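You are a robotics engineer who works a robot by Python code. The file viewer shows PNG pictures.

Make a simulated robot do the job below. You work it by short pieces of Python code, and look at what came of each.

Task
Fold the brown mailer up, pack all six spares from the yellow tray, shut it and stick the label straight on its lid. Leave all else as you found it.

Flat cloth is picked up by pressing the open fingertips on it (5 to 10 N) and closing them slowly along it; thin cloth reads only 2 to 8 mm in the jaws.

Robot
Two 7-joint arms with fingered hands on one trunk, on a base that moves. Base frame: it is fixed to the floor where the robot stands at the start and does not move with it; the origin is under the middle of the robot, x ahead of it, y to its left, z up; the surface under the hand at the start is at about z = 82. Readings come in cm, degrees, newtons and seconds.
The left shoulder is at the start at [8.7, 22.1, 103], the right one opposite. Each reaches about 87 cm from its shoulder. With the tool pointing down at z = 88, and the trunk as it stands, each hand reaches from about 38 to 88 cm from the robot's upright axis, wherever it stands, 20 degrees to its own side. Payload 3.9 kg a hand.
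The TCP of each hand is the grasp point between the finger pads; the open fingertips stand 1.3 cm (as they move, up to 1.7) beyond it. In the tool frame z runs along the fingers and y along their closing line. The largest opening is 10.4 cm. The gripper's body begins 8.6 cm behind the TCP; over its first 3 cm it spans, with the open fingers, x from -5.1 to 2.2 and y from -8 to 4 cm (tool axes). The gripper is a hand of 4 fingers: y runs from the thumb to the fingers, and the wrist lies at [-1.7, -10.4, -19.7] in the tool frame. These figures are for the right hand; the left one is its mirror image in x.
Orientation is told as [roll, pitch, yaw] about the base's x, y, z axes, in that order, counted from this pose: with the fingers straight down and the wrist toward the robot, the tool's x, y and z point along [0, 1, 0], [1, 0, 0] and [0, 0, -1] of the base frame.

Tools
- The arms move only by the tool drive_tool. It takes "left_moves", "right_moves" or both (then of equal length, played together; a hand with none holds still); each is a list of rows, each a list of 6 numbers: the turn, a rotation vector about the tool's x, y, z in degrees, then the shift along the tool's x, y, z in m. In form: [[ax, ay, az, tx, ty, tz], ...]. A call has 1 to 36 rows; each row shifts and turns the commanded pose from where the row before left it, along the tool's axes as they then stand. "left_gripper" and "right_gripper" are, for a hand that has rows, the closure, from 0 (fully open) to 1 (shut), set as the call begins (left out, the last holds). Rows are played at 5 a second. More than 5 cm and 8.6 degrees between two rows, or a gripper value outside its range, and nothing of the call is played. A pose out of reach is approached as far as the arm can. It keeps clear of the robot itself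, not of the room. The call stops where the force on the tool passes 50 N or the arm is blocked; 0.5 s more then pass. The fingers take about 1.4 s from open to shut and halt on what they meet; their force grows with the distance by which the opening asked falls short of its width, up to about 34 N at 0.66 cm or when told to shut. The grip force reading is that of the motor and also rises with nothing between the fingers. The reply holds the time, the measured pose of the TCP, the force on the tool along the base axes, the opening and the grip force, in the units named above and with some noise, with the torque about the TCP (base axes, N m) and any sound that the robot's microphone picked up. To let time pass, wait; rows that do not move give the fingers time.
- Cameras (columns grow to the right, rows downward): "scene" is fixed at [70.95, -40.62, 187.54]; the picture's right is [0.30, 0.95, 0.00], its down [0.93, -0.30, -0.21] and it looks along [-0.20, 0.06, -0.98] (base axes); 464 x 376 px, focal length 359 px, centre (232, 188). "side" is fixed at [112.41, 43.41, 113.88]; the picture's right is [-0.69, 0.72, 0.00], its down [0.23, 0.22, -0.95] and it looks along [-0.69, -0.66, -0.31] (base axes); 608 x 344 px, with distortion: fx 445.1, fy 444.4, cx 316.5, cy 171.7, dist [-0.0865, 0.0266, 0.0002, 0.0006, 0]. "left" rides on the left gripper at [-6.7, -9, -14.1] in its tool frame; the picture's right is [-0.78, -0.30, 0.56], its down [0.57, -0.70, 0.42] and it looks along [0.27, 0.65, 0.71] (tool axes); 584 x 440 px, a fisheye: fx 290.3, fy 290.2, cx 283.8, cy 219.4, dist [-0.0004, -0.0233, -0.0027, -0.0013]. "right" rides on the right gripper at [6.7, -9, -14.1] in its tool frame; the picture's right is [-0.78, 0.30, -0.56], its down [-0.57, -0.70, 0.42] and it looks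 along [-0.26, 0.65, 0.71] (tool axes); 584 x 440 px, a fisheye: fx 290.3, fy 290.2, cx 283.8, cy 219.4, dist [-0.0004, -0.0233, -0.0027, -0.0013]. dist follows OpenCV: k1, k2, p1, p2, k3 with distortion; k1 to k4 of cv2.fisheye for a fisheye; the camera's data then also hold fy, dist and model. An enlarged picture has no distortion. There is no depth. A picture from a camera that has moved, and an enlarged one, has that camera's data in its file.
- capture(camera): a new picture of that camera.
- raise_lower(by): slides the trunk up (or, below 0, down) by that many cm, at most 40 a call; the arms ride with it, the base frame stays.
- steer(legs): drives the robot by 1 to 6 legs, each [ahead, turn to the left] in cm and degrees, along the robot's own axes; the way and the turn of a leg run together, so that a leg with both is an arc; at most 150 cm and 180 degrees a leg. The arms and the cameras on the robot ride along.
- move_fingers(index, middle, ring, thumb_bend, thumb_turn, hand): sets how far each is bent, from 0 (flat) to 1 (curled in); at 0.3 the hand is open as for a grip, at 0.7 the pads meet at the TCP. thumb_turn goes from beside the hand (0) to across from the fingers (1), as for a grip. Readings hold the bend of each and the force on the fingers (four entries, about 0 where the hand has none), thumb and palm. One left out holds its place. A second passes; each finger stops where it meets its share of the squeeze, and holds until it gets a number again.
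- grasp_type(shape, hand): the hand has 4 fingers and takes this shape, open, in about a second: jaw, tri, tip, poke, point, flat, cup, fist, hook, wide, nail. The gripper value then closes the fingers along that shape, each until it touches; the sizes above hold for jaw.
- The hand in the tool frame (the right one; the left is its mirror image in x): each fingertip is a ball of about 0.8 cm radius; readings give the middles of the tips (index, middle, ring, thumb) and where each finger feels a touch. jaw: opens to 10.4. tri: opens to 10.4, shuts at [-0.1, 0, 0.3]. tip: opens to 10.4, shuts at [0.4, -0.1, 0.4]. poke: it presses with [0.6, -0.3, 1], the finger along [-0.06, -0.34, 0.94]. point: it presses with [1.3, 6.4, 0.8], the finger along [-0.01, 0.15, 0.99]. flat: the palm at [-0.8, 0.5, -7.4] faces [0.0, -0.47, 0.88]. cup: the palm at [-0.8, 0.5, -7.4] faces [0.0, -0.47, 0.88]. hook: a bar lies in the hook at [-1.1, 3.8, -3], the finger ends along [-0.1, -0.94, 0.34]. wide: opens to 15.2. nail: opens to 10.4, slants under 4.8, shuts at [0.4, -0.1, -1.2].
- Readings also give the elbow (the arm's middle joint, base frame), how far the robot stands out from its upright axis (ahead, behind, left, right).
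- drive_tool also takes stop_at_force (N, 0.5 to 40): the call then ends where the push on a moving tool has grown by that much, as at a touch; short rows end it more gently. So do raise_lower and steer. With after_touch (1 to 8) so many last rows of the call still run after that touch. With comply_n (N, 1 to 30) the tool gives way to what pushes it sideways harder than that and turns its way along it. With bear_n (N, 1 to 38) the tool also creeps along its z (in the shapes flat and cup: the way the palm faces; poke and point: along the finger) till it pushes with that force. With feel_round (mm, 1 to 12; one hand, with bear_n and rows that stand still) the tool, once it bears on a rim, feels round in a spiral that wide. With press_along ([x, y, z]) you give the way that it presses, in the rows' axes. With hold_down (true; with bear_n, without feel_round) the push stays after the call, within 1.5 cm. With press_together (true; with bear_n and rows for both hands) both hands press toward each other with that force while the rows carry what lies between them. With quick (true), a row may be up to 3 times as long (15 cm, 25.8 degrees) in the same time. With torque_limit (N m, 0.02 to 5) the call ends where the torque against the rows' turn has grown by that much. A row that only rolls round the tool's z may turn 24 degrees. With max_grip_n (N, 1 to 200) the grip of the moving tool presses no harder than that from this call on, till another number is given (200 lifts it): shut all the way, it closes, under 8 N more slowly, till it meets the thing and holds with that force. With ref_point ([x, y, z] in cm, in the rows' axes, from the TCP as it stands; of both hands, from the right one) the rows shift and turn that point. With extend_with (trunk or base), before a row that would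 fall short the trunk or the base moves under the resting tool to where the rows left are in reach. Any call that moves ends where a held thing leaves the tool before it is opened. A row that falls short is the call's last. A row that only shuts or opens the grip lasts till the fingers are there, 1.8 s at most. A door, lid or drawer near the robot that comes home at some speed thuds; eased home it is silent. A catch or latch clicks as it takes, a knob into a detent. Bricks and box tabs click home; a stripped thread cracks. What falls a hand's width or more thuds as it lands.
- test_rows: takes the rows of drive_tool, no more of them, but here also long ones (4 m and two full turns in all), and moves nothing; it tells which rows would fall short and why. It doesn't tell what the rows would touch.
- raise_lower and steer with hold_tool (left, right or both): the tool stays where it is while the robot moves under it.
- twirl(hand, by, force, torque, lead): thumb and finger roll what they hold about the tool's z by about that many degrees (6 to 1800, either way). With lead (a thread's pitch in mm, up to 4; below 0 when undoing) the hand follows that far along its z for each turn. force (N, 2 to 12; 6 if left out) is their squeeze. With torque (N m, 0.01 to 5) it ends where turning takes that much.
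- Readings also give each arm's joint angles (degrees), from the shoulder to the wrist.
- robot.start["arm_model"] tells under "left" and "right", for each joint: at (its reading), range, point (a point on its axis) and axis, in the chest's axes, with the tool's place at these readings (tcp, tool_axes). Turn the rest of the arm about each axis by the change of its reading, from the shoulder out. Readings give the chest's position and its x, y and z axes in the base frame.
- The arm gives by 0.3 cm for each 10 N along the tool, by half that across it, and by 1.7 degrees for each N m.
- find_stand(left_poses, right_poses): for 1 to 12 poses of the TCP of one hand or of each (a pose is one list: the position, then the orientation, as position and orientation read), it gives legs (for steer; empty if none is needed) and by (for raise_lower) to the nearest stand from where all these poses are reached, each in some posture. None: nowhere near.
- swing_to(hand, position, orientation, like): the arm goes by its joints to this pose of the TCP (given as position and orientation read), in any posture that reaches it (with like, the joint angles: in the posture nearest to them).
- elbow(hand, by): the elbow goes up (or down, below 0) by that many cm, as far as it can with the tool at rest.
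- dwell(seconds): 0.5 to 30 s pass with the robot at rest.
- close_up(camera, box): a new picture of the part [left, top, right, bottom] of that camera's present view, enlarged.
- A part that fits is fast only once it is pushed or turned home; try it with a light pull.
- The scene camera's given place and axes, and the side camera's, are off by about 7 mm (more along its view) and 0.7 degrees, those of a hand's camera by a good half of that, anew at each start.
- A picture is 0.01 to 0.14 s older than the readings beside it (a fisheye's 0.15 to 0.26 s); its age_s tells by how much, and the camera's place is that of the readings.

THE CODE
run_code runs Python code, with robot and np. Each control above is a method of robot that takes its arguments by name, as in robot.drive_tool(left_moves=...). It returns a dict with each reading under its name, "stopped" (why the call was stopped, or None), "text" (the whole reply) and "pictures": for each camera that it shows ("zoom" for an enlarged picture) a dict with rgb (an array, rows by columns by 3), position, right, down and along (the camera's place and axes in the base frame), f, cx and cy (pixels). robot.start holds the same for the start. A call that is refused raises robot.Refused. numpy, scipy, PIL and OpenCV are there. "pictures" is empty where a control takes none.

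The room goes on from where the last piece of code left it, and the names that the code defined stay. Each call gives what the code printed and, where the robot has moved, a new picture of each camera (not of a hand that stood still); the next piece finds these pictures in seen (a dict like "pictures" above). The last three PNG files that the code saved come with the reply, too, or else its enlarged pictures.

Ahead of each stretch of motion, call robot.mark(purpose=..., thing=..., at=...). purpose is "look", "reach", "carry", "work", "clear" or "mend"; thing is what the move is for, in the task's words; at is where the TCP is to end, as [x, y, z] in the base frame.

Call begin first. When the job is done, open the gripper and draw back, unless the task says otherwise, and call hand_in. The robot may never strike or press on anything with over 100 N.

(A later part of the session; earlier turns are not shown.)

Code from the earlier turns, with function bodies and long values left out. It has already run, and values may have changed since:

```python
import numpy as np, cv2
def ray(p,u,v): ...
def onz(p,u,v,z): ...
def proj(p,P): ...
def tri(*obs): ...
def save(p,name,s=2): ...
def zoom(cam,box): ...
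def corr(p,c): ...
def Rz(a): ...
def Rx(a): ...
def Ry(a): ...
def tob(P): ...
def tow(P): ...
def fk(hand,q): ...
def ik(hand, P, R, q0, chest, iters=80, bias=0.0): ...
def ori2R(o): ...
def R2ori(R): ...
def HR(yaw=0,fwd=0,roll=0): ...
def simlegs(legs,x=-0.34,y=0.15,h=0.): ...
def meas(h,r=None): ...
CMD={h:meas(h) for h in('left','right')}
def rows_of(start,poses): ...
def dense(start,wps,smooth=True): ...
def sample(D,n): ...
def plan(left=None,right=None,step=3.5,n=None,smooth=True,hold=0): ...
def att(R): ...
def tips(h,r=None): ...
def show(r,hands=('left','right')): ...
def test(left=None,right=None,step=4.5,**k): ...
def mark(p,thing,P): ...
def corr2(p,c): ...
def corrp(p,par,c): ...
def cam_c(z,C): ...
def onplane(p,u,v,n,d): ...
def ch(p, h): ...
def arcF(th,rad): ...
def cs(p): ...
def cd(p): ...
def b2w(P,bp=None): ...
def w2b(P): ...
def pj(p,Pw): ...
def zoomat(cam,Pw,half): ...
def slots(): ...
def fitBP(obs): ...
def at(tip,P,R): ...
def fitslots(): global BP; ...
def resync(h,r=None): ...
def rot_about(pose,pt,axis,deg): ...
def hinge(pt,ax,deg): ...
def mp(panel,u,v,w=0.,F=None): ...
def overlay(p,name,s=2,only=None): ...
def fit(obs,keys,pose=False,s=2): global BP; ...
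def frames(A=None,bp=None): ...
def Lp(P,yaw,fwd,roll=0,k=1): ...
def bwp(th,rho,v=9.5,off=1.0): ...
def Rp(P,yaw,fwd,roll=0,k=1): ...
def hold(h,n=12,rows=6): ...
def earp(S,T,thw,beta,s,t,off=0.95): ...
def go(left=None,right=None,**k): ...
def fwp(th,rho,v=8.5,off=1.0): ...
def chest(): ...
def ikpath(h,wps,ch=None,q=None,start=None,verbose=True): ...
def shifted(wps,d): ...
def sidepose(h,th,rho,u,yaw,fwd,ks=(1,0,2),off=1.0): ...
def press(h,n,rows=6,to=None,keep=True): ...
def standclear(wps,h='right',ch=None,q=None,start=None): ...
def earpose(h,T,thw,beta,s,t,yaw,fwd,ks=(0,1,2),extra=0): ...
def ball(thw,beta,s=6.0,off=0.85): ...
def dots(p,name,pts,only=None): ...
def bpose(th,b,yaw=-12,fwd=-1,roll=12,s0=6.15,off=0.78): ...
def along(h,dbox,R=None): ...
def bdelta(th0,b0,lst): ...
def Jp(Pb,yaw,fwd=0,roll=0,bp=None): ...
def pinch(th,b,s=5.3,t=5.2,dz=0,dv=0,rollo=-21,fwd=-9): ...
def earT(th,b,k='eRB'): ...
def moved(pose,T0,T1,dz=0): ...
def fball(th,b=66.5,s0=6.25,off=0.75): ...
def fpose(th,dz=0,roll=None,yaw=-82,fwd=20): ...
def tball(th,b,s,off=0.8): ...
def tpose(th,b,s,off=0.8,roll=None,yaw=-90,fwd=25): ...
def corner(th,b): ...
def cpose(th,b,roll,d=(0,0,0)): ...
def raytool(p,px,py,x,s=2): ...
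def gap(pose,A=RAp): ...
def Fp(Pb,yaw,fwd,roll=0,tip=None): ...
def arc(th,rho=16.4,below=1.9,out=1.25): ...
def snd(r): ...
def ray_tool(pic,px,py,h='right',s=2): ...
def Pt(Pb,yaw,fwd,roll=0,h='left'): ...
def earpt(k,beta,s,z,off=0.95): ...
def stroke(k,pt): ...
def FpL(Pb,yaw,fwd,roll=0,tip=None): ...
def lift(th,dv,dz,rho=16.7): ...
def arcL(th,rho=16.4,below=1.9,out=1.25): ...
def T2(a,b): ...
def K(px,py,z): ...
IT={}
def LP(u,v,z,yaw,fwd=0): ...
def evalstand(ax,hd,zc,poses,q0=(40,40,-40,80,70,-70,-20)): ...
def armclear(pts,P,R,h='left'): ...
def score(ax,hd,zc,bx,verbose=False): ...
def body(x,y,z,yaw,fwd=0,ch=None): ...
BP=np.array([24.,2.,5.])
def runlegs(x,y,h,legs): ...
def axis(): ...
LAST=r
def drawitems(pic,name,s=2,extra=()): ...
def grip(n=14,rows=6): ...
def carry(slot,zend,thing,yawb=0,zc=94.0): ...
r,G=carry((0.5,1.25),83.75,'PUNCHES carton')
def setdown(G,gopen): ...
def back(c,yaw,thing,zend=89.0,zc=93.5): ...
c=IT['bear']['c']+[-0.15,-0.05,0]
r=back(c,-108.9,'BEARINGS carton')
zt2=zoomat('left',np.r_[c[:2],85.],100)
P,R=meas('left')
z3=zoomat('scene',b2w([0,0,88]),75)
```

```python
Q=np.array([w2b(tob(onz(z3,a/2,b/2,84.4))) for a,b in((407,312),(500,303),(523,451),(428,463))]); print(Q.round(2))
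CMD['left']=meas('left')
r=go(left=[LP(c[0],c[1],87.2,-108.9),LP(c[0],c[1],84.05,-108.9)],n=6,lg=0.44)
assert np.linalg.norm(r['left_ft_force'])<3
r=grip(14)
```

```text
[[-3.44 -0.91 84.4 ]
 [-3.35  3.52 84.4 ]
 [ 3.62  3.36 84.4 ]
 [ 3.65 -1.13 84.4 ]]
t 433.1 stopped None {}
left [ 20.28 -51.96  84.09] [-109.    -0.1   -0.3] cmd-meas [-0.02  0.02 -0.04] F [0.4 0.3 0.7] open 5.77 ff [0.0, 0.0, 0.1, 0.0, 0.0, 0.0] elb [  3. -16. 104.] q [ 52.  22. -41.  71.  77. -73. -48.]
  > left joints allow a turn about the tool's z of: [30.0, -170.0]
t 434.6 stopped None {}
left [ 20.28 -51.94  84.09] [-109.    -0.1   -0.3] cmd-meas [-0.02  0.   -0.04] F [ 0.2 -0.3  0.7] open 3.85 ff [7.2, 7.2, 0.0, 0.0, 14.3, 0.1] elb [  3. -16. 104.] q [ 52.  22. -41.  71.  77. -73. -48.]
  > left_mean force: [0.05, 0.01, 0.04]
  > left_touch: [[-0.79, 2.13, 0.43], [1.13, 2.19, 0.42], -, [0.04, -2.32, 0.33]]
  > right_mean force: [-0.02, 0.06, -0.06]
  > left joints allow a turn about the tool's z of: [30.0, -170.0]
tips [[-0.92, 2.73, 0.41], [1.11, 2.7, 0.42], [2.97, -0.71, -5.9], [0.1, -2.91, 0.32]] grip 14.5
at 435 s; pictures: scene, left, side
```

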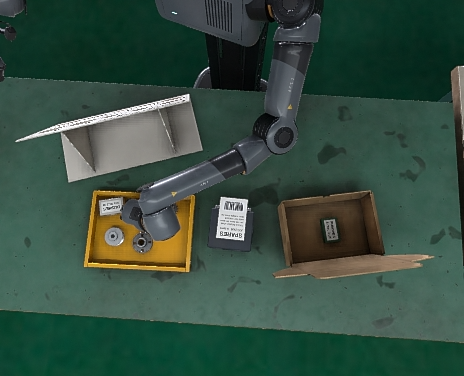

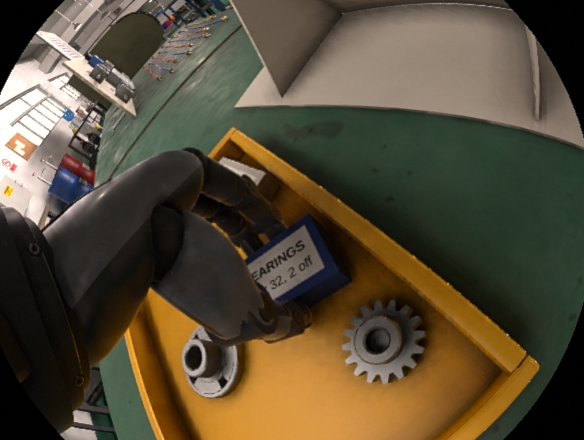

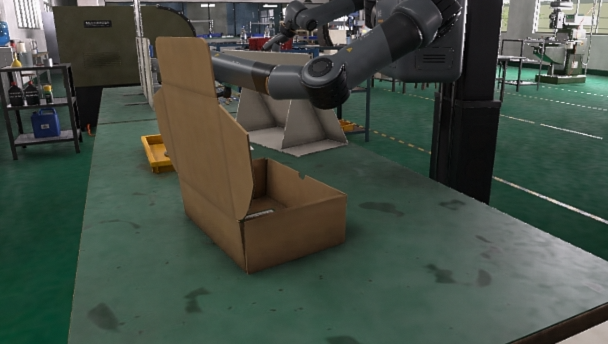

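```python
r,G=carry((0.3,-5.2),83.95,'BEARINGS carton')
assert min(r['left_finger forces'][4],r['left_finger forces'][0]+r['left_finger forces'][1])>5
r=setdown(G,0.38)
cb=IT['bush']['c']+[-0.15,0,0]; d=np.array([np.cos(np.radians(-80.8)),np.sin(np.radians(-80.8)),0]); xb=np.array([-d[1],d[0],0])
Fm=np.array([0,4.93,0.4])
Gb=at(Fm,np.r_[(cb+3.65*d+0.4*xb)[:2],87.6],HR(-80.8,8))
P,R=CMD['left']; y0=att(R)[0]; zc=93.5
W=[(np.array([P[0],P[1],zc-4]),R),(np.array([P[0]-0.2,P[1]-3,zc]),HR(y0-3,-3)),(np.array([25,-26,zc+0.5]),HR(-30,-6)),(np.array([20.5,-53,92]),HR(-73,4)),Gb]
print(standclear(W,'left')); mark('reach','BUSHES carton',Gb[0]-[0,0,2.6])
r=go(left=W,step=3.8,lg=0.2)
zt2=zoomat('left',np.r_[(cb+2*d)[:2],85.],70); drawitems(zt2,'a.png',extra=[np.r_[t[:2],84.42] for t in tips('left')[[0,1,3]]])
z3=zoomat('scene',b2w([0,0,88]),75); overlay(z3,'b.png',only=['fw','oL','oR','bw'])
zt3=zoomat('scene',np.r_[(cb+2*d)[:2],85.],25); drawitems(zt3,'c.png',extra=[t for t in tips('left')[[0,1,3]]])
```

```text
t 439.7 stopped None {}
left [25.97 -3.98 85.24] [ 7.3 -0.3  0. ] cmd-meas [ 0.08 -0.04  0.01] F [-1.1  0.8 -0.9] open 3.79 ff [7.1, 7.1, 0.1, 0.0, 14.3, 0.0] elb [-16.  12. 102.] q [-10.  56.  -1. 115.  27. -69.  51.]
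  > left_touch: [[-0.89, 2.09, 0.41], [1.03, 2.3, 0.43], -, [-0.03, -2.31, 0.33]]
  > left joints allow a turn about the tool's z of: [220.0, -70.0]
t 441.1 stopped stopped in row 4 (left hand): the force on the tool changed by as much as was asked; the commanded pose now lies on the row's line, as far along as the tool got {}
left [26.05 -4.03 84.03] [ 7.3 -0.2 -0.1] cmd-meas [0. 0. 0.] F [0.6 1.3 0.5] open 3.8 ff [7.3, 7.3, 0.1, 0.0, 14.7, 0.1] elb [-16.  11. 101.] q [-10.  55.  -3. 113.  25. -68.  51.]
  > left_touch: [[-0.92, 2.08, 0.38], [1.08, 2.11, 0.46], -, [0.04, -2.43, 0.32]]
  > left joints allow a turn about the tool's z of: [210.0, -70.0]
  > stopped in row 4 (left hand): the force on the tool changed by as much as was asked; the commanded pose now lies on the row's line, as far along as the tool got
open [[-0.94, 3.86, 0.32], [1.13, 4.03, 0.4], [3.04, -0.7, -5.46], [-0.01, -4.08, 0.27]] [0.0, 0.0, 0.0, 0.1, 0.0, 0.1] 442.5
[32.7 32.8 31.9 30.5 28.8 26.9 25.  23.2 21.8 20.4 19.1 18.  17.  15.9 14.9 13.8 12.9 12.  11.  10.3  9.4]
t 446.7 stopped None {}
left [ 18.72 -60.37  87.4 ] [-80.8   7.9   0.2] cmd-meas [ 0.09 -0.07 -0.09] F [-0.6  1.1  0.3] open 8.46 ff [0.0, 0.1, 0.0, 0.1, 0.1, 0.0] elb [  2. -16. 102.] q [ 50.  19. -47.  81.  54. -55.  -7.]
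  > left joints allow a turn about the tool's z of: [50.0, -110.0]
at 447 s; pictures: scene, left, side, a.png, b.png, c.png
```

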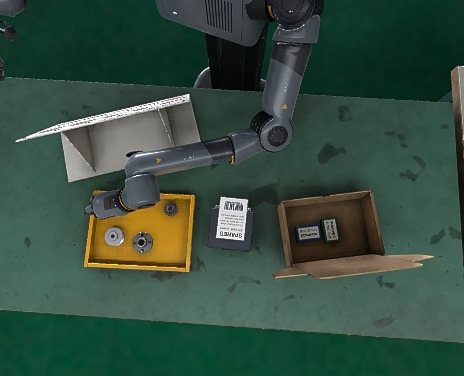

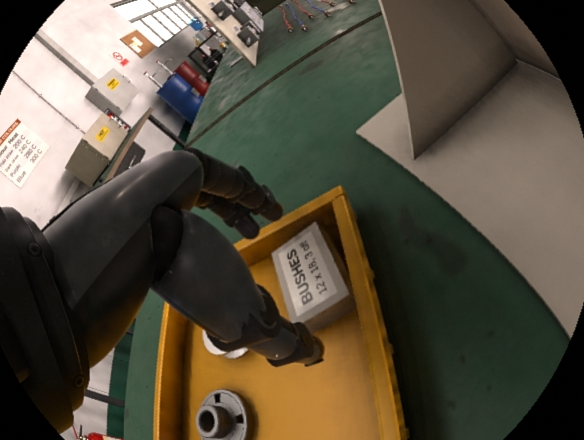

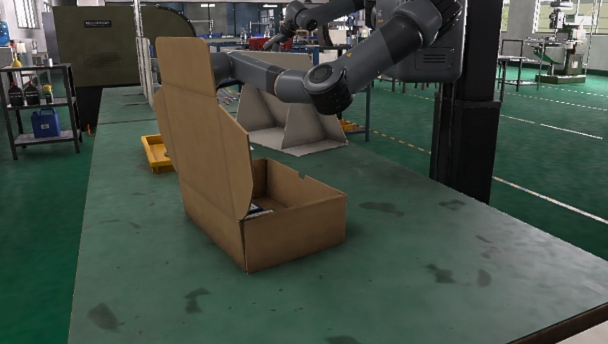

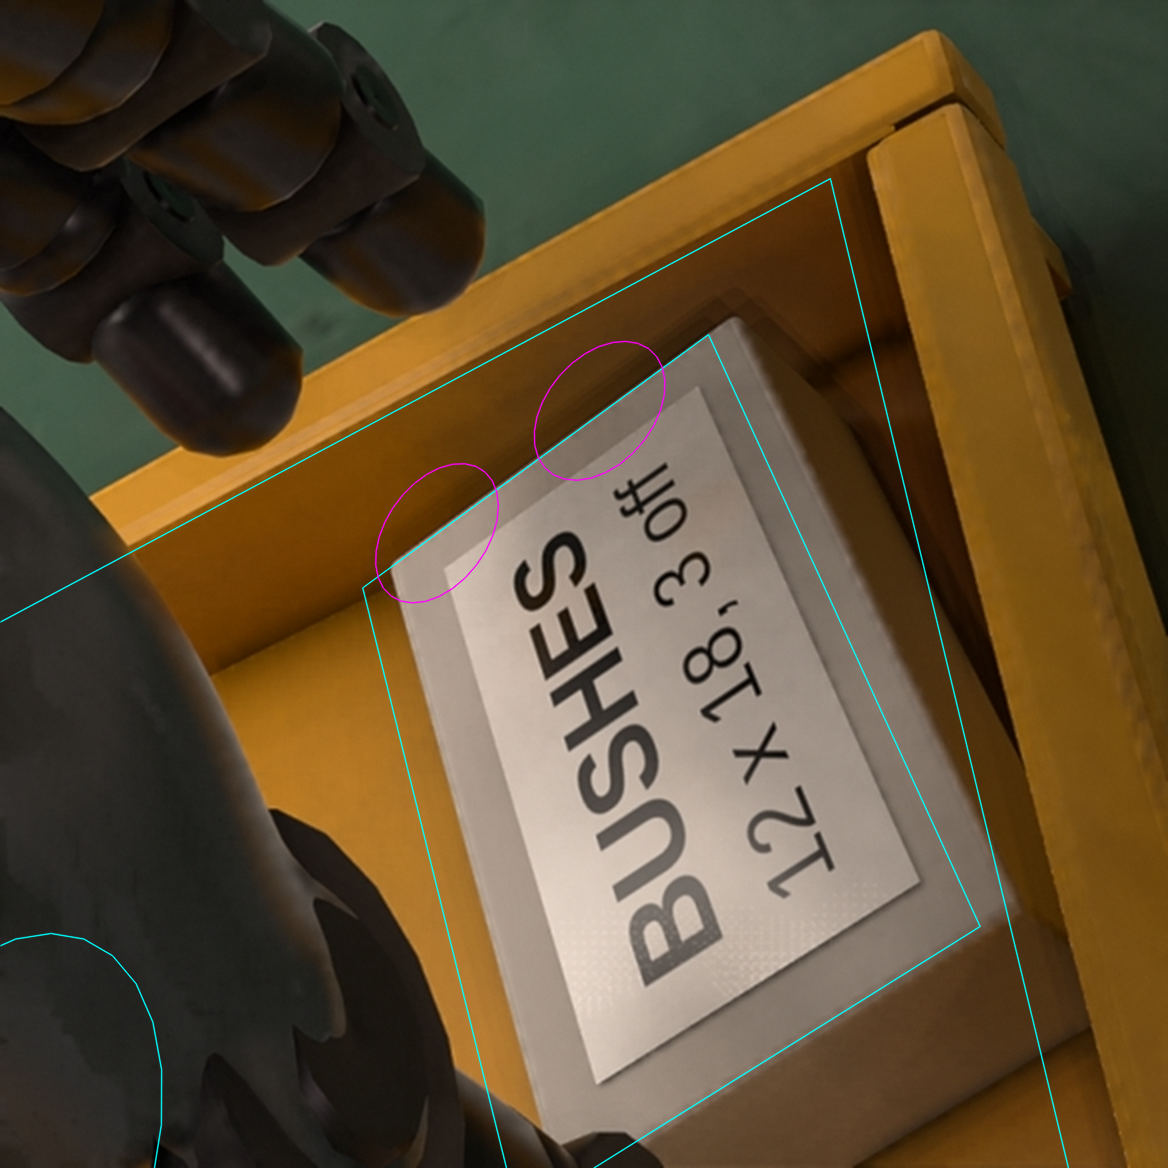

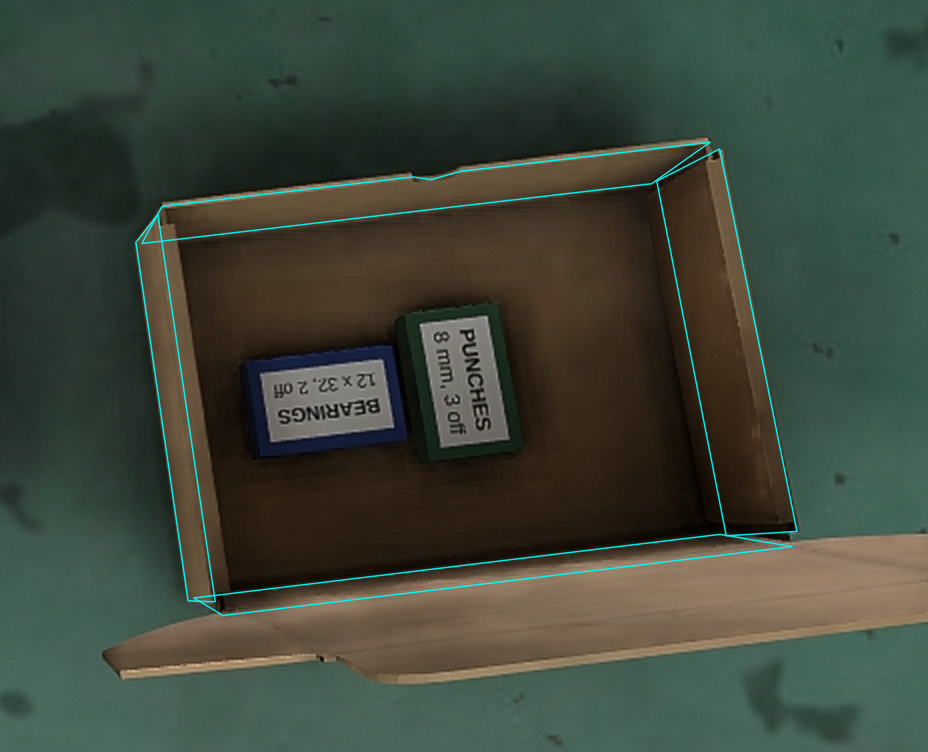

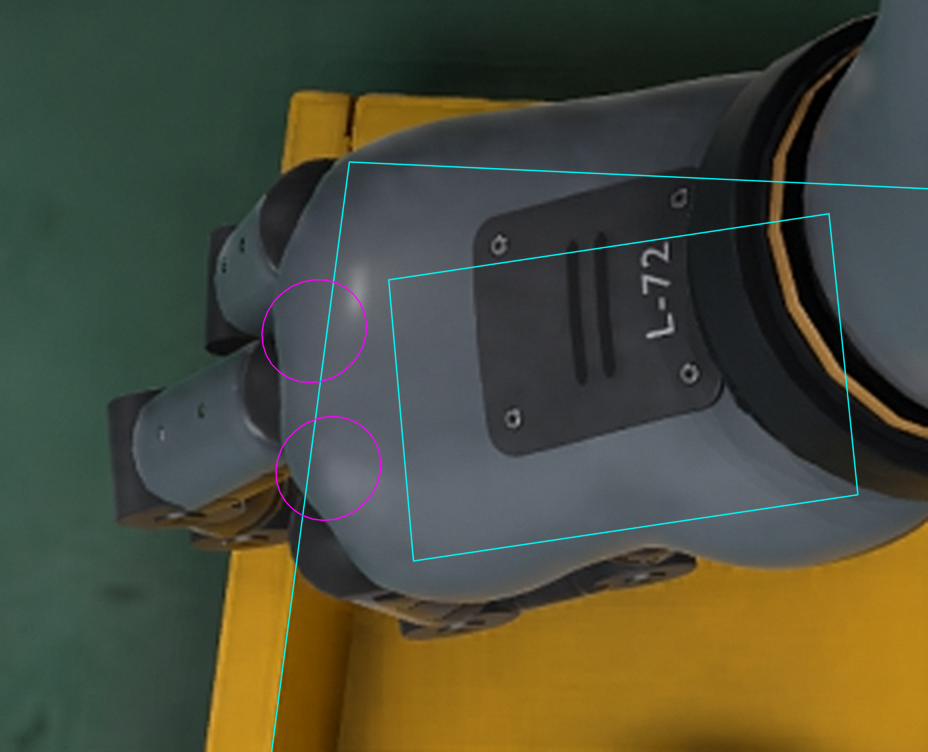

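```python
CMD['left']=meas('left'); P,R=CMD['left']
G=(P+0.15*d-0.25*xb+[0,0,-3.1],R)
mark('work','BUSHES carton',G[0]-2.3*d)
r=go(left=[(G[0]+[0,0,1.1],R),G],n=6,stop_at_force=2.5,check=False); print(np.round(tips('left'),2))
P,R=CMD['left']
r=go(left=[(P-2.3*d+[0,0,-0.05],R)],n=4,stop_at_force=6,check=False); print(np.round(tips('left'),2))
zt2=zoomat('left',np.r_[(cb+0*d)[:2],85.],85); drawitems(zt2,'a.png',extra=[np.r_[t[:2],84.42] for t in tips('left')[[0,1,3]]])
```

```text
t 448.6 stopped stopped in row 6 (left hand): the force on the tool changed by as much as was asked; the commanded pose now lies on the row's line, as far along as the tool got {}
left [ 18.66 -60.79  84.92] [-80.8   8.2   0.2] cmd-meas [0. 0. 0.] F [-0.3 -0.2  1.5] open 8.47 ff [1.5, 0.4, 0.1, 0.1, 0.0, 0.1] elb [  1. -17. 101.] q [ 49.  18. -48.  78.  54. -52.  -8.]
  > left_touch: [[-1.28, 4.98, 0.88], -, -, -]
  > left joints allow a turn about the tool's z of: [50.0, -100.0]
  > stopped in row 6 (left hand): the force on the tool changed by as much as was asked; the commanded pose now lies on the row's line, as far along as the tool got
[[ 18.4  -65.87  85.25]
 [ 20.53 -65.5   85.19]
 [ 21.3  -58.83  90.21]
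 [ 17.83 -55.96  83.85]]
t 450.5 stopped None {}
left [ 18.33 -58.35  84.99] [-80.8   8.2   0.3] cmd-meas [-0.04 -0.17 -0.12] F [1.1 0.5 1.9] open 8.37 ff [0.7, 1.2, 0.1, 0.1, 0.0, 0.1] elb [  0. -14. 101.] q [ 46.  22. -48.  84.  53. -53.  -7.]
  > left_touch: [[-1.09, 4.86, 1.07], [1.11, 4.73, 1.06], -, -]
  > left joints allow a turn about the tool's z of: [60.0, -110.0]
[[ 18.07 -63.44  85.32]
 [ 20.2  -63.06  85.26]
 [ 20.96 -56.39  90.28]
 [ 17.49 -53.52  83.92]]
at 451 s; pictures: scene, left, side, a.png
```

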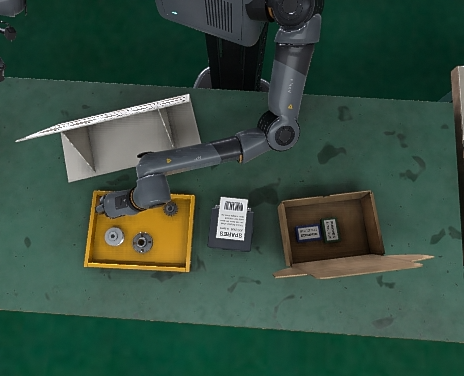

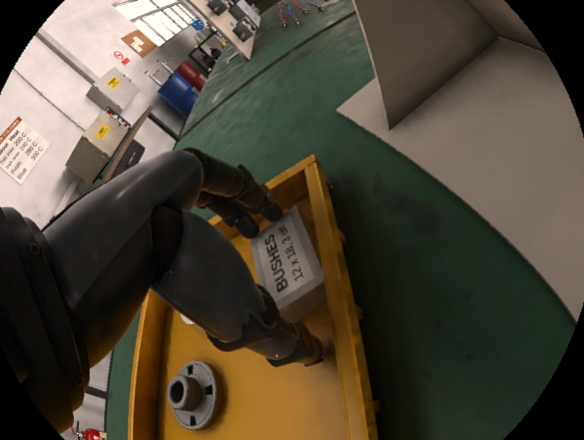

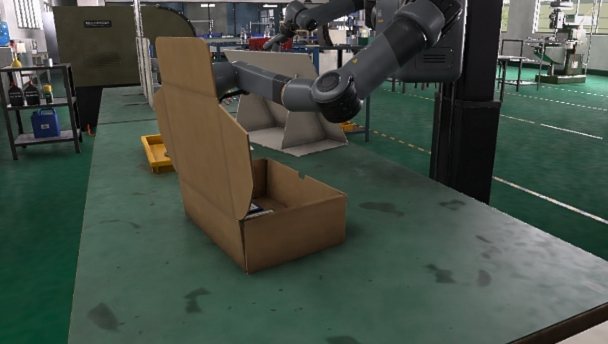

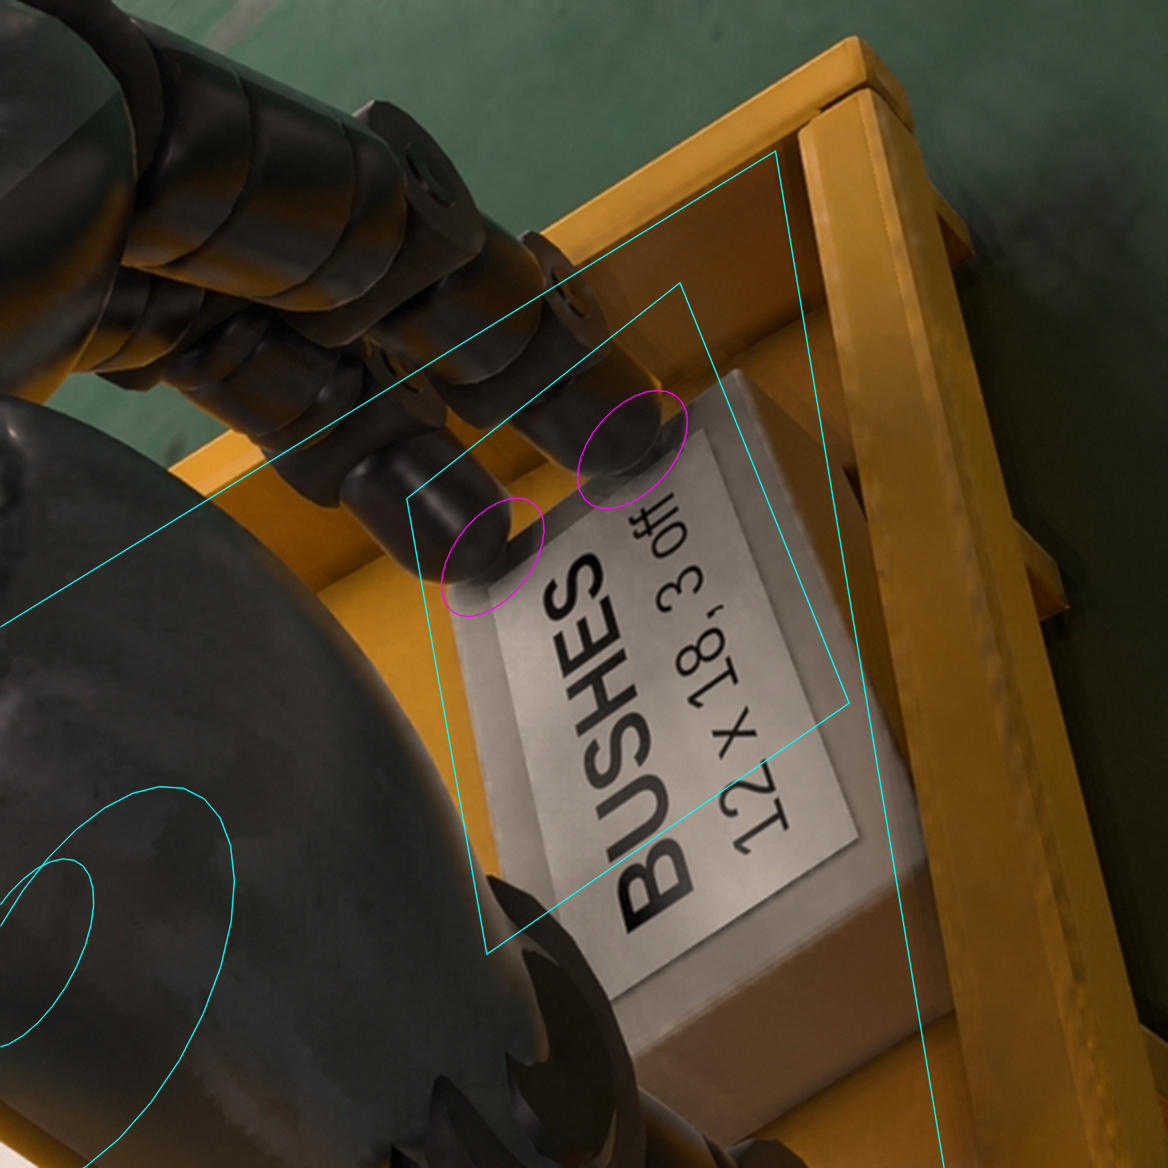

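```python
import inspect
print(meas('left'), CMD['left'])
print(d,xb,cb, IT)
p=robot.capture(camera='left')['pictures']['left']; save(p,'l.png') if False else None
from PIL import Image
Image.fromarray(p['rgb']).resize((1168,880)).save('l.png')
z=zoomat('scene',(25,-53,83),45); Image.fromarray(z['rgb']).save('s.png')
```

```text
(array([ 18.33, -58.35,  84.99]), array([[ 0.99,  0.16,  0.03],
       [ 0.16, -0.98, -0.14],
       [ 0.01,  0.14, -0.99]])) (array([ 18.29, -58.52,  84.87]), array([[ 0.99,  0.16,  0.03],
       [ 0.16, -0.98, -0.14],
       [ 0.  ,  0.14, -0.99]]))
[ 0.16 -0.99  0.  ] [0.99 0.16 0.  ] [ 18.62 -61.78  84.42] {'bush': {'c': array([ 18.77, -61.78,  84.42]), 'ang': np.float64(-80.8273845041967), 'Q': array([[ 17.09, -65.63,  84.42],
       [ 15.97, -58.71,  84.42],
       [ 20.46, -57.93,  84.42],
       [ 21.57, -64.85,  84.42]])}, 'bear': {'c': array([ 20.41, -51.89,  84.42]), 'ang': np.float64(-18.895536380477388), 'Q': array([[ 16.38, -52.83,  84.42],
       [ 17.84, -48.68,  84.42],
       [ 24.47, -50.89,  84.42],
       [ 22.92, -55.13,  84.42]])}, 'pun': {'c': array([ 27.26, -43.9 ,  84.42]), 'ang': np.float64(-46.37071680735049), 'Q': array([[ 28.04, -47.86,  84.42],
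       [ 23.27, -42.96,  84.42],
       [ 26.53, -39.89,  84.42],
       [ 31.21, -44.89,  84.42]])}, 'pulley': {'c': array([ 27.45, -60.64,  84.86])}, 'flange': {'c': array([ 29.  , -52.47,  84.48])}, 'gear': {'c': array([ 19.15, -44.68,  84.3 ])}}
at 451 s; pictures: l.png, s.png
```

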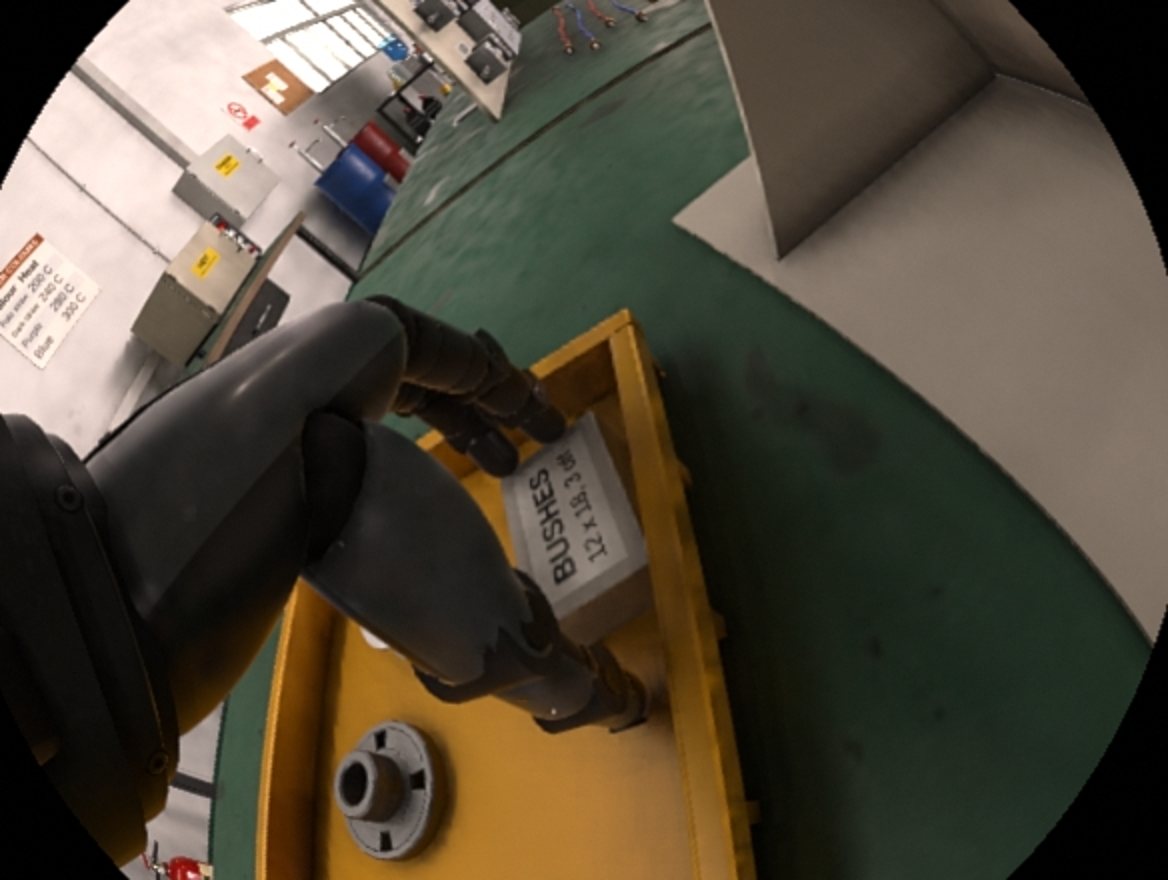

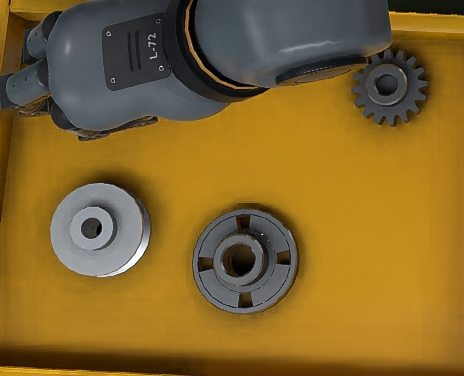

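```python
for px in [(591,411),(647,563),(556,620),(502,482)]:
    print(tob(onz(p,px[0]/2,px[1]/2,84.42)))
print('tray corner', tob(onz(p,612/2,332/2,84.85)))
print(tips('left') if 'tips' in globals() else None)
print(LAST['left_fingertips'])
```

```text
[ 16.86 -64.23  84.42]
[ 15.85 -57.24  84.42]
[ 19.19 -56.65  84.42]
[ 21.24 -63.3   84.42]
tray corner [ 15.12 -67.21  84.85]
[[ 18.07 -63.44  85.32]
 [ 20.2  -63.06  85.26]
 [ 20.96 -56.39  90.28]
 [ 17.49 -53.52  83.92]]
[[-1.07, 4.97, 0.38], [1.1, 4.93, 0.44], [2.94, -0.75, -5.44], [-0.05, -5.01, 0.36]]
at 451 s; pictures: none, as the robot has not moved
```

```python
mark('reach','BUSHES carton',[18.55,-60.0,84.05])
r=go(left=[LP(18.4,-58.9,85.6,-80.8,6),LP(18.58,-60.05,85.7,-80.8,0)],step=1.5,check=False)
r=go(left=[LP(18.58,-60.05,84.0,-80.8,0)],n=3,stop_at_force=3,check=False)
print(tips('left'))
```

```text
t 451.8 stopped None {}
left [ 18.4  -59.86  85.55] [-80.7  -0.2  -0.1] cmd-meas [ 0.18 -0.19  0.15] F [ 0.3 -0.   0.6] open 8.39 ff [0.0, 0.0, 0.0, 0.0, 0.1, 0.1] elb [  2. -18. 103.] q [ 54.  17. -50.  76.  55. -60.  -6.]
  > left joints allow a turn about the tool's z of: [40.0, -110.0]
t 452.9 stopped None {}
left [ 18.77 -60.22  84.13] [-80.7  -0.1   0. ] cmd-meas [-0.19  0.17 -0.13] F [-0.8  1.4  0.7] open 8.39 ff [0.0, 1.1, 0.0, 0.1, 0.0, 0.1] elb [  2. -19. 103.] q [ 53.  16. -50.  73.  55. -59.  -7.]
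  > left_touch: [-, [0.86, 6.75, -0.81], -, -]
  > left joints allow a turn about the tool's z of: [40.0, -100.0]
[[ 18.51 -65.36  83.7 ]
 [ 20.65 -64.85  83.79]
 [ 21.55 -59.01  89.57]
 [ 17.91 -55.28  83.78]]
at 453 s; pictures: scene, left, side
```

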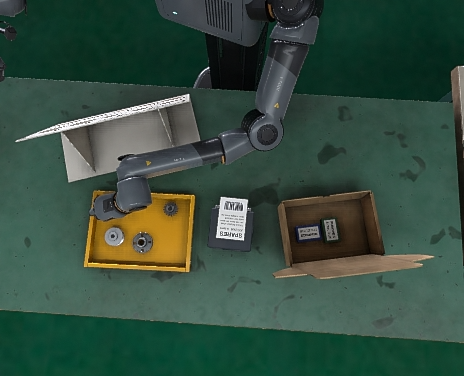

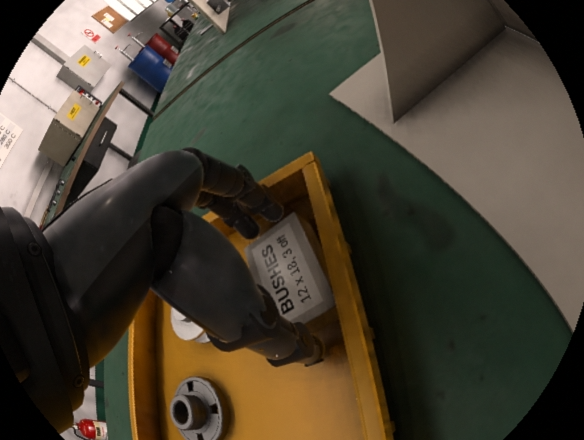

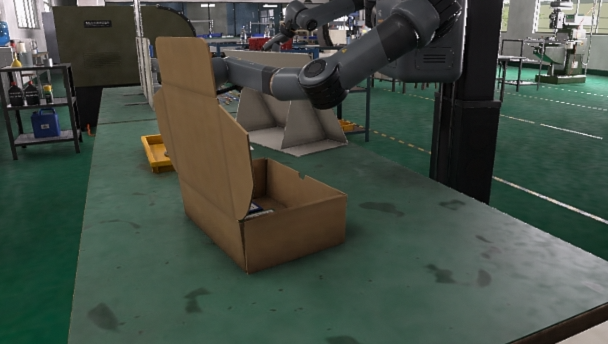

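```python
CMD['left']=LP(18.55,-59.9,84.0,-80.8,0)
r=grip(14)
```

```text
t 454.6 stopped None {}
left [ 18.76 -60.27  84.09] [-80.7  -0.2   0. ] cmd-meas [-0.21  0.37 -0.09] F [-0.3  0.4  0.2] open 6.56 ff [7.0, 6.4, 0.0, 0.1, 13.3, 0.0] elb [  2. -19. 103.] q [ 53.  16. -50.  73.  55. -59.  -7.]
  > left_mean force: [0.1, 0.0, 0.11]
  > left_touch: [[-1.01, 3.3, 0.43], [1.13, 3.27, 0.34], -, [0.03, -3.71, 0.31]]
  > right_mean force: [0.23, -0.07, -0.05]
  > left joints allow a turn about the tool's z of: [40.0, -100.0]
tips [[-1.01, 3.78, 0.3], [1.12, 3.82, 0.43], [2.93, -0.68, -5.97], [0.03, -4.35, 0.29]] grip 13.6
at 455 s; pictures: scene, left, side
```

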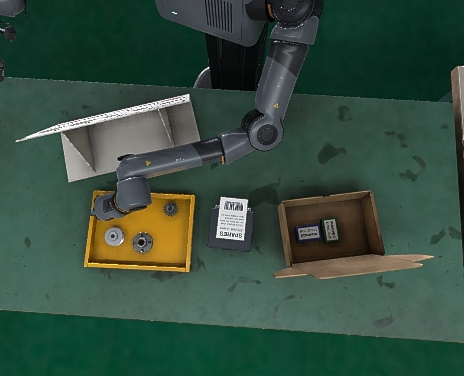

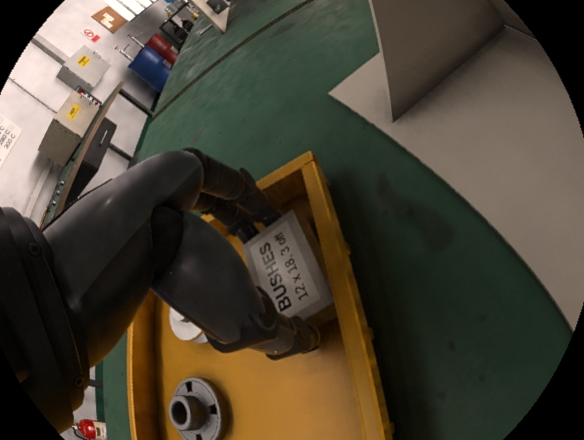

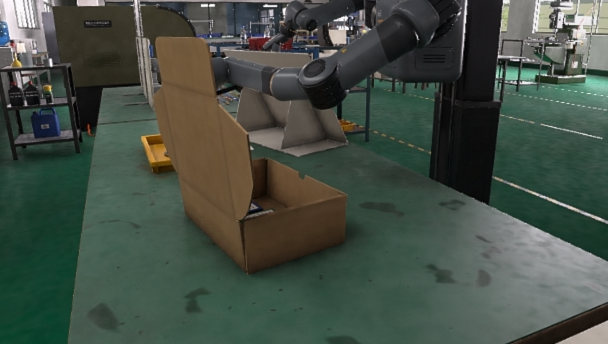

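```python
CMD['left']=meas('left')
r,G=carry((0.4,6.35),83.95,'BUSHES carton')
z=zoomat('scene',b2w([0,2,84]),42); save(z,'s.png') if False else Image.fromarray(z['rgb']).save('s.png')
print(r['left_fingertips'])
```

```text
t 460.6 stopped None {}
left [25.17  7.46 85.06] [ 6.9 -0.1 -0.4] cmd-meas [-0.47 -0.02  0.19] F [-0.9 -0.6 -1.4] open 6.47 ff [7.4, 6.7, 0.1, 0.0, 13.9, 0.0] elb [-20.  13. 101.] q [-19.  52.  16. 109.  36. -63.  32.]
  > left_touch: [[-0.99, 3.21, 0.47], [1.11, 3.35, 0.46], -, [0.04, -3.79, 0.31]]
  > left joints allow a turn about the tool's z of: [190.0, -90.0]
[[-0.99, 3.72, 0.42], [1.12, 3.82, 0.43], [3.03, -0.47, -6.44], [-0.01, -4.29, 0.32]]
at 461 s; pictures: scene, left, side, s.png
```

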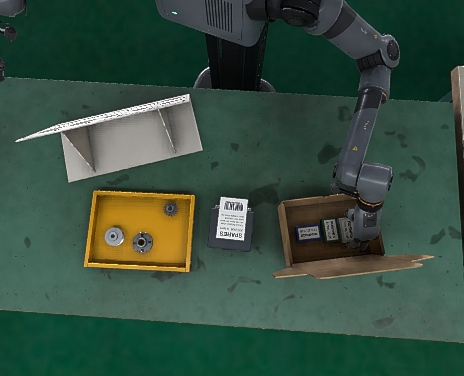

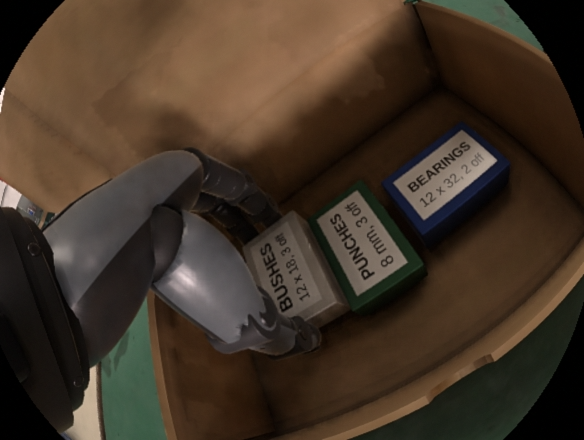

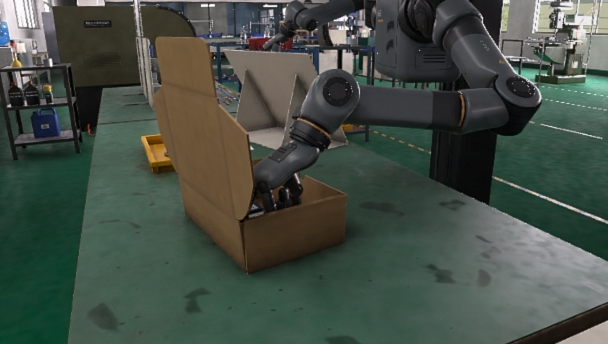

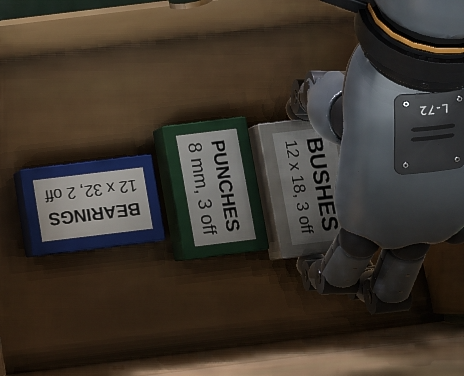

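```python
r=setdown(G,0.2)
print(LAST['t'])
# plan the pulley grasp
for yaw in (-45,-55,-65,-75):
    P,R=LP(27.45,-60.64,84.0,yaw,0)
    print(yaw, standclear([(P,R)],'left'))
```

```text
t 462.0 stopped stopped in row 4 (left hand): the force on the tool changed by as much as was asked; the commanded pose now lies on the row's line, as far along as the tool got {}
left [25.04  7.67 84.04] [ 6.9 -0.1 -0.4] cmd-meas [0. 0. 0.] F [0.  0.2 0.3] open 6.45 ff [7.5, 5.9, 0.0, 0.1, 13.4, 0.0] elb [-20.  12. 101.] q [-19.  51.  15. 108.  36. -62.  31.]
  > left_touch: [[-0.97, 3.25, 0.37], [1.13, 3.25, 0.45], -, [0.05, -3.81, 0.25]]
  > left joints allow a turn about the tool's z of: [190.0, -90.0]
  > stopped in row 4 (left hand): the force on the tool changed by as much as was asked; the commanded pose now lies on the row's line, as far along as the tool got
open [[-1.14, 4.9, 0.41], [1.1, 4.82, 0.41], [3.08, -0.71, -5.59], [-0.01, -5.19, 0.35]] [0.0, 0.0, 0.0, 0.1, 0.1, 0.0] 463.3
463.3
-45 [35.1 34.7 34.3 33.6 31.5 29.4 27.3 25.3 23.5 21.8 20.2 18.7 17.4 16.3 15.1 14.1 13.1 12.  11.   9.7  8.   5.9]
-55 [35.1 34.8 34.4 33.9 31.9 29.9 27.9 26.  24.2 22.6 21.  19.6 18.3 17.3 16.1 15.1 14.1 13.1 12.  10.6  8.8  6.7]
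-65 [35.2 34.8 34.4 34.  32.3 30.4 28.4 26.6 25.  23.4 21.8 20.5 19.3 18.2 17.1 16.1 15.1 14.1 12.8 11.5  9.4  6.7]
-75 [35.2 34.9 34.5 34.1 32.7 30.8 29.  27.3 25.7 24.1 22.7 21.4 20.2 19.1 18.1 17.2 16.  15.1 13.6 12.   9.7  5.9]
at 463 s; pictures: scene, left, side
```

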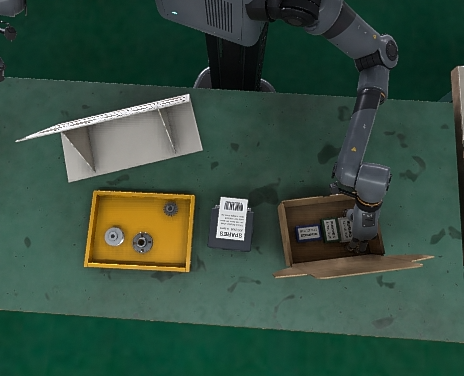

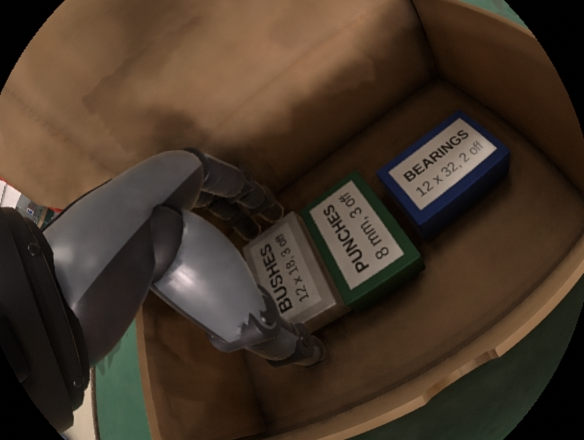

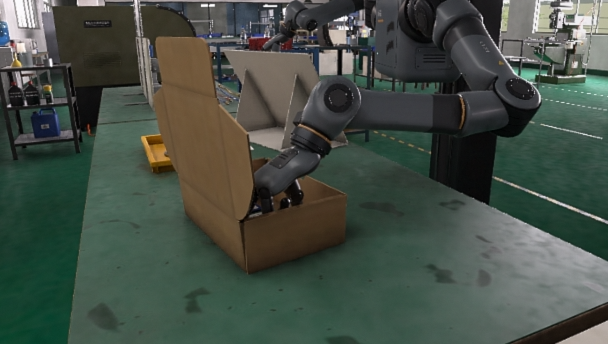

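```python
c=IT['pulley']['c']
r=back(c,-53,'pulley',zend=88.5)
p=r['pictures']['left'] if 'left' in r['pictures'] else robot.capture(camera='left')['pictures']['left']
from PIL import ImageDraw
def circ(pic,name,cs):
    im=Image.fromarray(pic['rgb']).resize((pic['rgb'].shape[1]*2,pic['rgb'].shape[0]*2)); D=ImageDraw.Draw(im)
    for (u,v,z,rad) in cs:
        pts=[tuple(2*np.array(pj(pic,np.array([u+rad*np.cos(a),v+rad*np.sin(a),z])))) for a in np.linspace(0,2*np.pi,40)]
        D.line(pts,fill=(255,0,0),width=1)
    im.save(name)
p=robot.capture(camera='left')['pictures']['left']
circ(p,'l.png',[(27.45,-60.64,84.86,1.2),(27.45,-60.64,83.9,2.6),(29,-52.47,84.48,1.35),(29,-52.47,83.1,2.95),(19.15,-44.68,84.3,1.15),(19.15,-44.68,83.2,2.2)])
```

```text
t 468.7 stopped None {}
left [ 27.45 -60.97  88.25] [-52.9  -0.2   0. ] cmd-meas [-0.    0.33  0.25] F [ 1.  -0.1  0.3] open 8.33 ff [0.1, 0.0, 0.0, 0.0, 0.0, 0.0] elb [  2. -23. 107.] q [ 63.  11. -50.  57.  43. -58.  19.]
  > left joints allow a turn about the tool's z of: [30.0, -60.0]
at 469 s; pictures: scene, left, side, l.png
```

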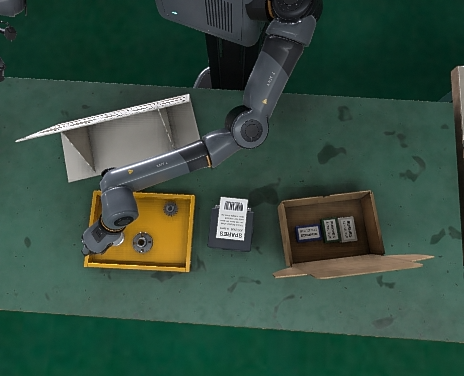

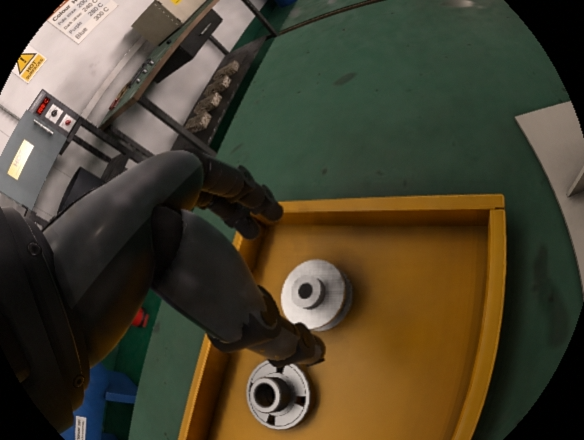

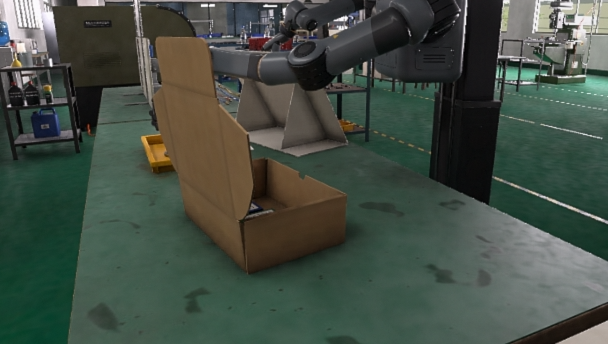

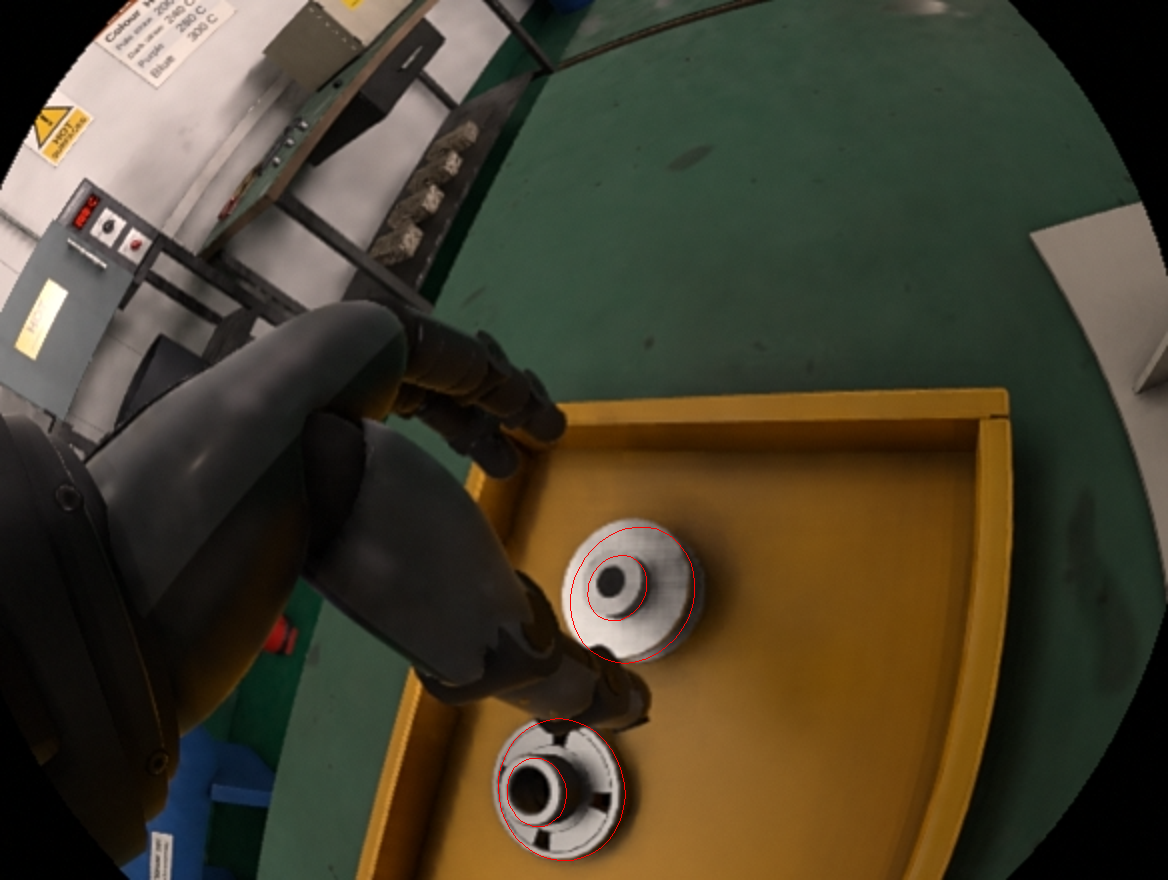

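```python
mark('reach','pulley',[27.45,-60.65,83.95])
r=go(left=[LP(27.42,-60.6,85.4,-53,0)],n=2,lg=0.3,check=False,quiet=True)
r=go(left=[LP(27.42,-60.6,83.95,-53,0)],n=2,stop_at_force=3,check=False)
print(tips('left'))
if r['stopped'] is None or meas('left')[0][2]<84.3: r=grip(14)
```

```text
t 471.2 stopped None {}
left [ 27.33 -60.54  84.13] [-53.   -0.3   0. ] cmd-meas [ 0.09 -0.06 -0.18] F [ 0.4  0.1 -0.1] open 7.61 ff [0.1, 0.1, 0.1, 0.1, 0.1, 0.0] elb [  2. -23. 106.] q [ 61.  10. -52.  54.  42. -53.  19.]
  > left joints allow a turn about the tool's z of: [30.0, -60.0]
[[ 29.09 -64.73  83.66]
 [ 30.84 -63.37  83.64]
 [ 29.25 -58.19  89.51]
 [ 24.7  -56.89  83.83]]
t 473.1 stopped None {}
left [ 27.34 -60.55  84.09] [-53.   -0.3   0. ] cmd-meas [ 0.08 -0.05 -0.14] F [-0.2  0.9  0.4] open 4.24 ff [4.2, 4.4, 0.1, 0.0, 9.0, 0.0] elb [  2. -23. 106.] q [ 61.  10. -52.  54.  42. -52.  19.]
  > left_mean force: [0.22, 0.13, -0.1]
  > left_touch: [[-0.67, 2.07, 0.4], [0.88, 1.99, 0.42], -, [-0.06, -2.86, 0.35]]
  > right_mean force: [0.06, 0.01, 0.04]
  > left joints allow a turn about the tool's z of: [30.0, -60.0]
tips [[-0.97, 2.69, 0.38], [1.06, 2.49, 0.39], [3.04, -0.67, -5.61], [-0.04, -3.52, 0.31]] grip 14.4
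at 473 s; pictures: scene, left, side
```

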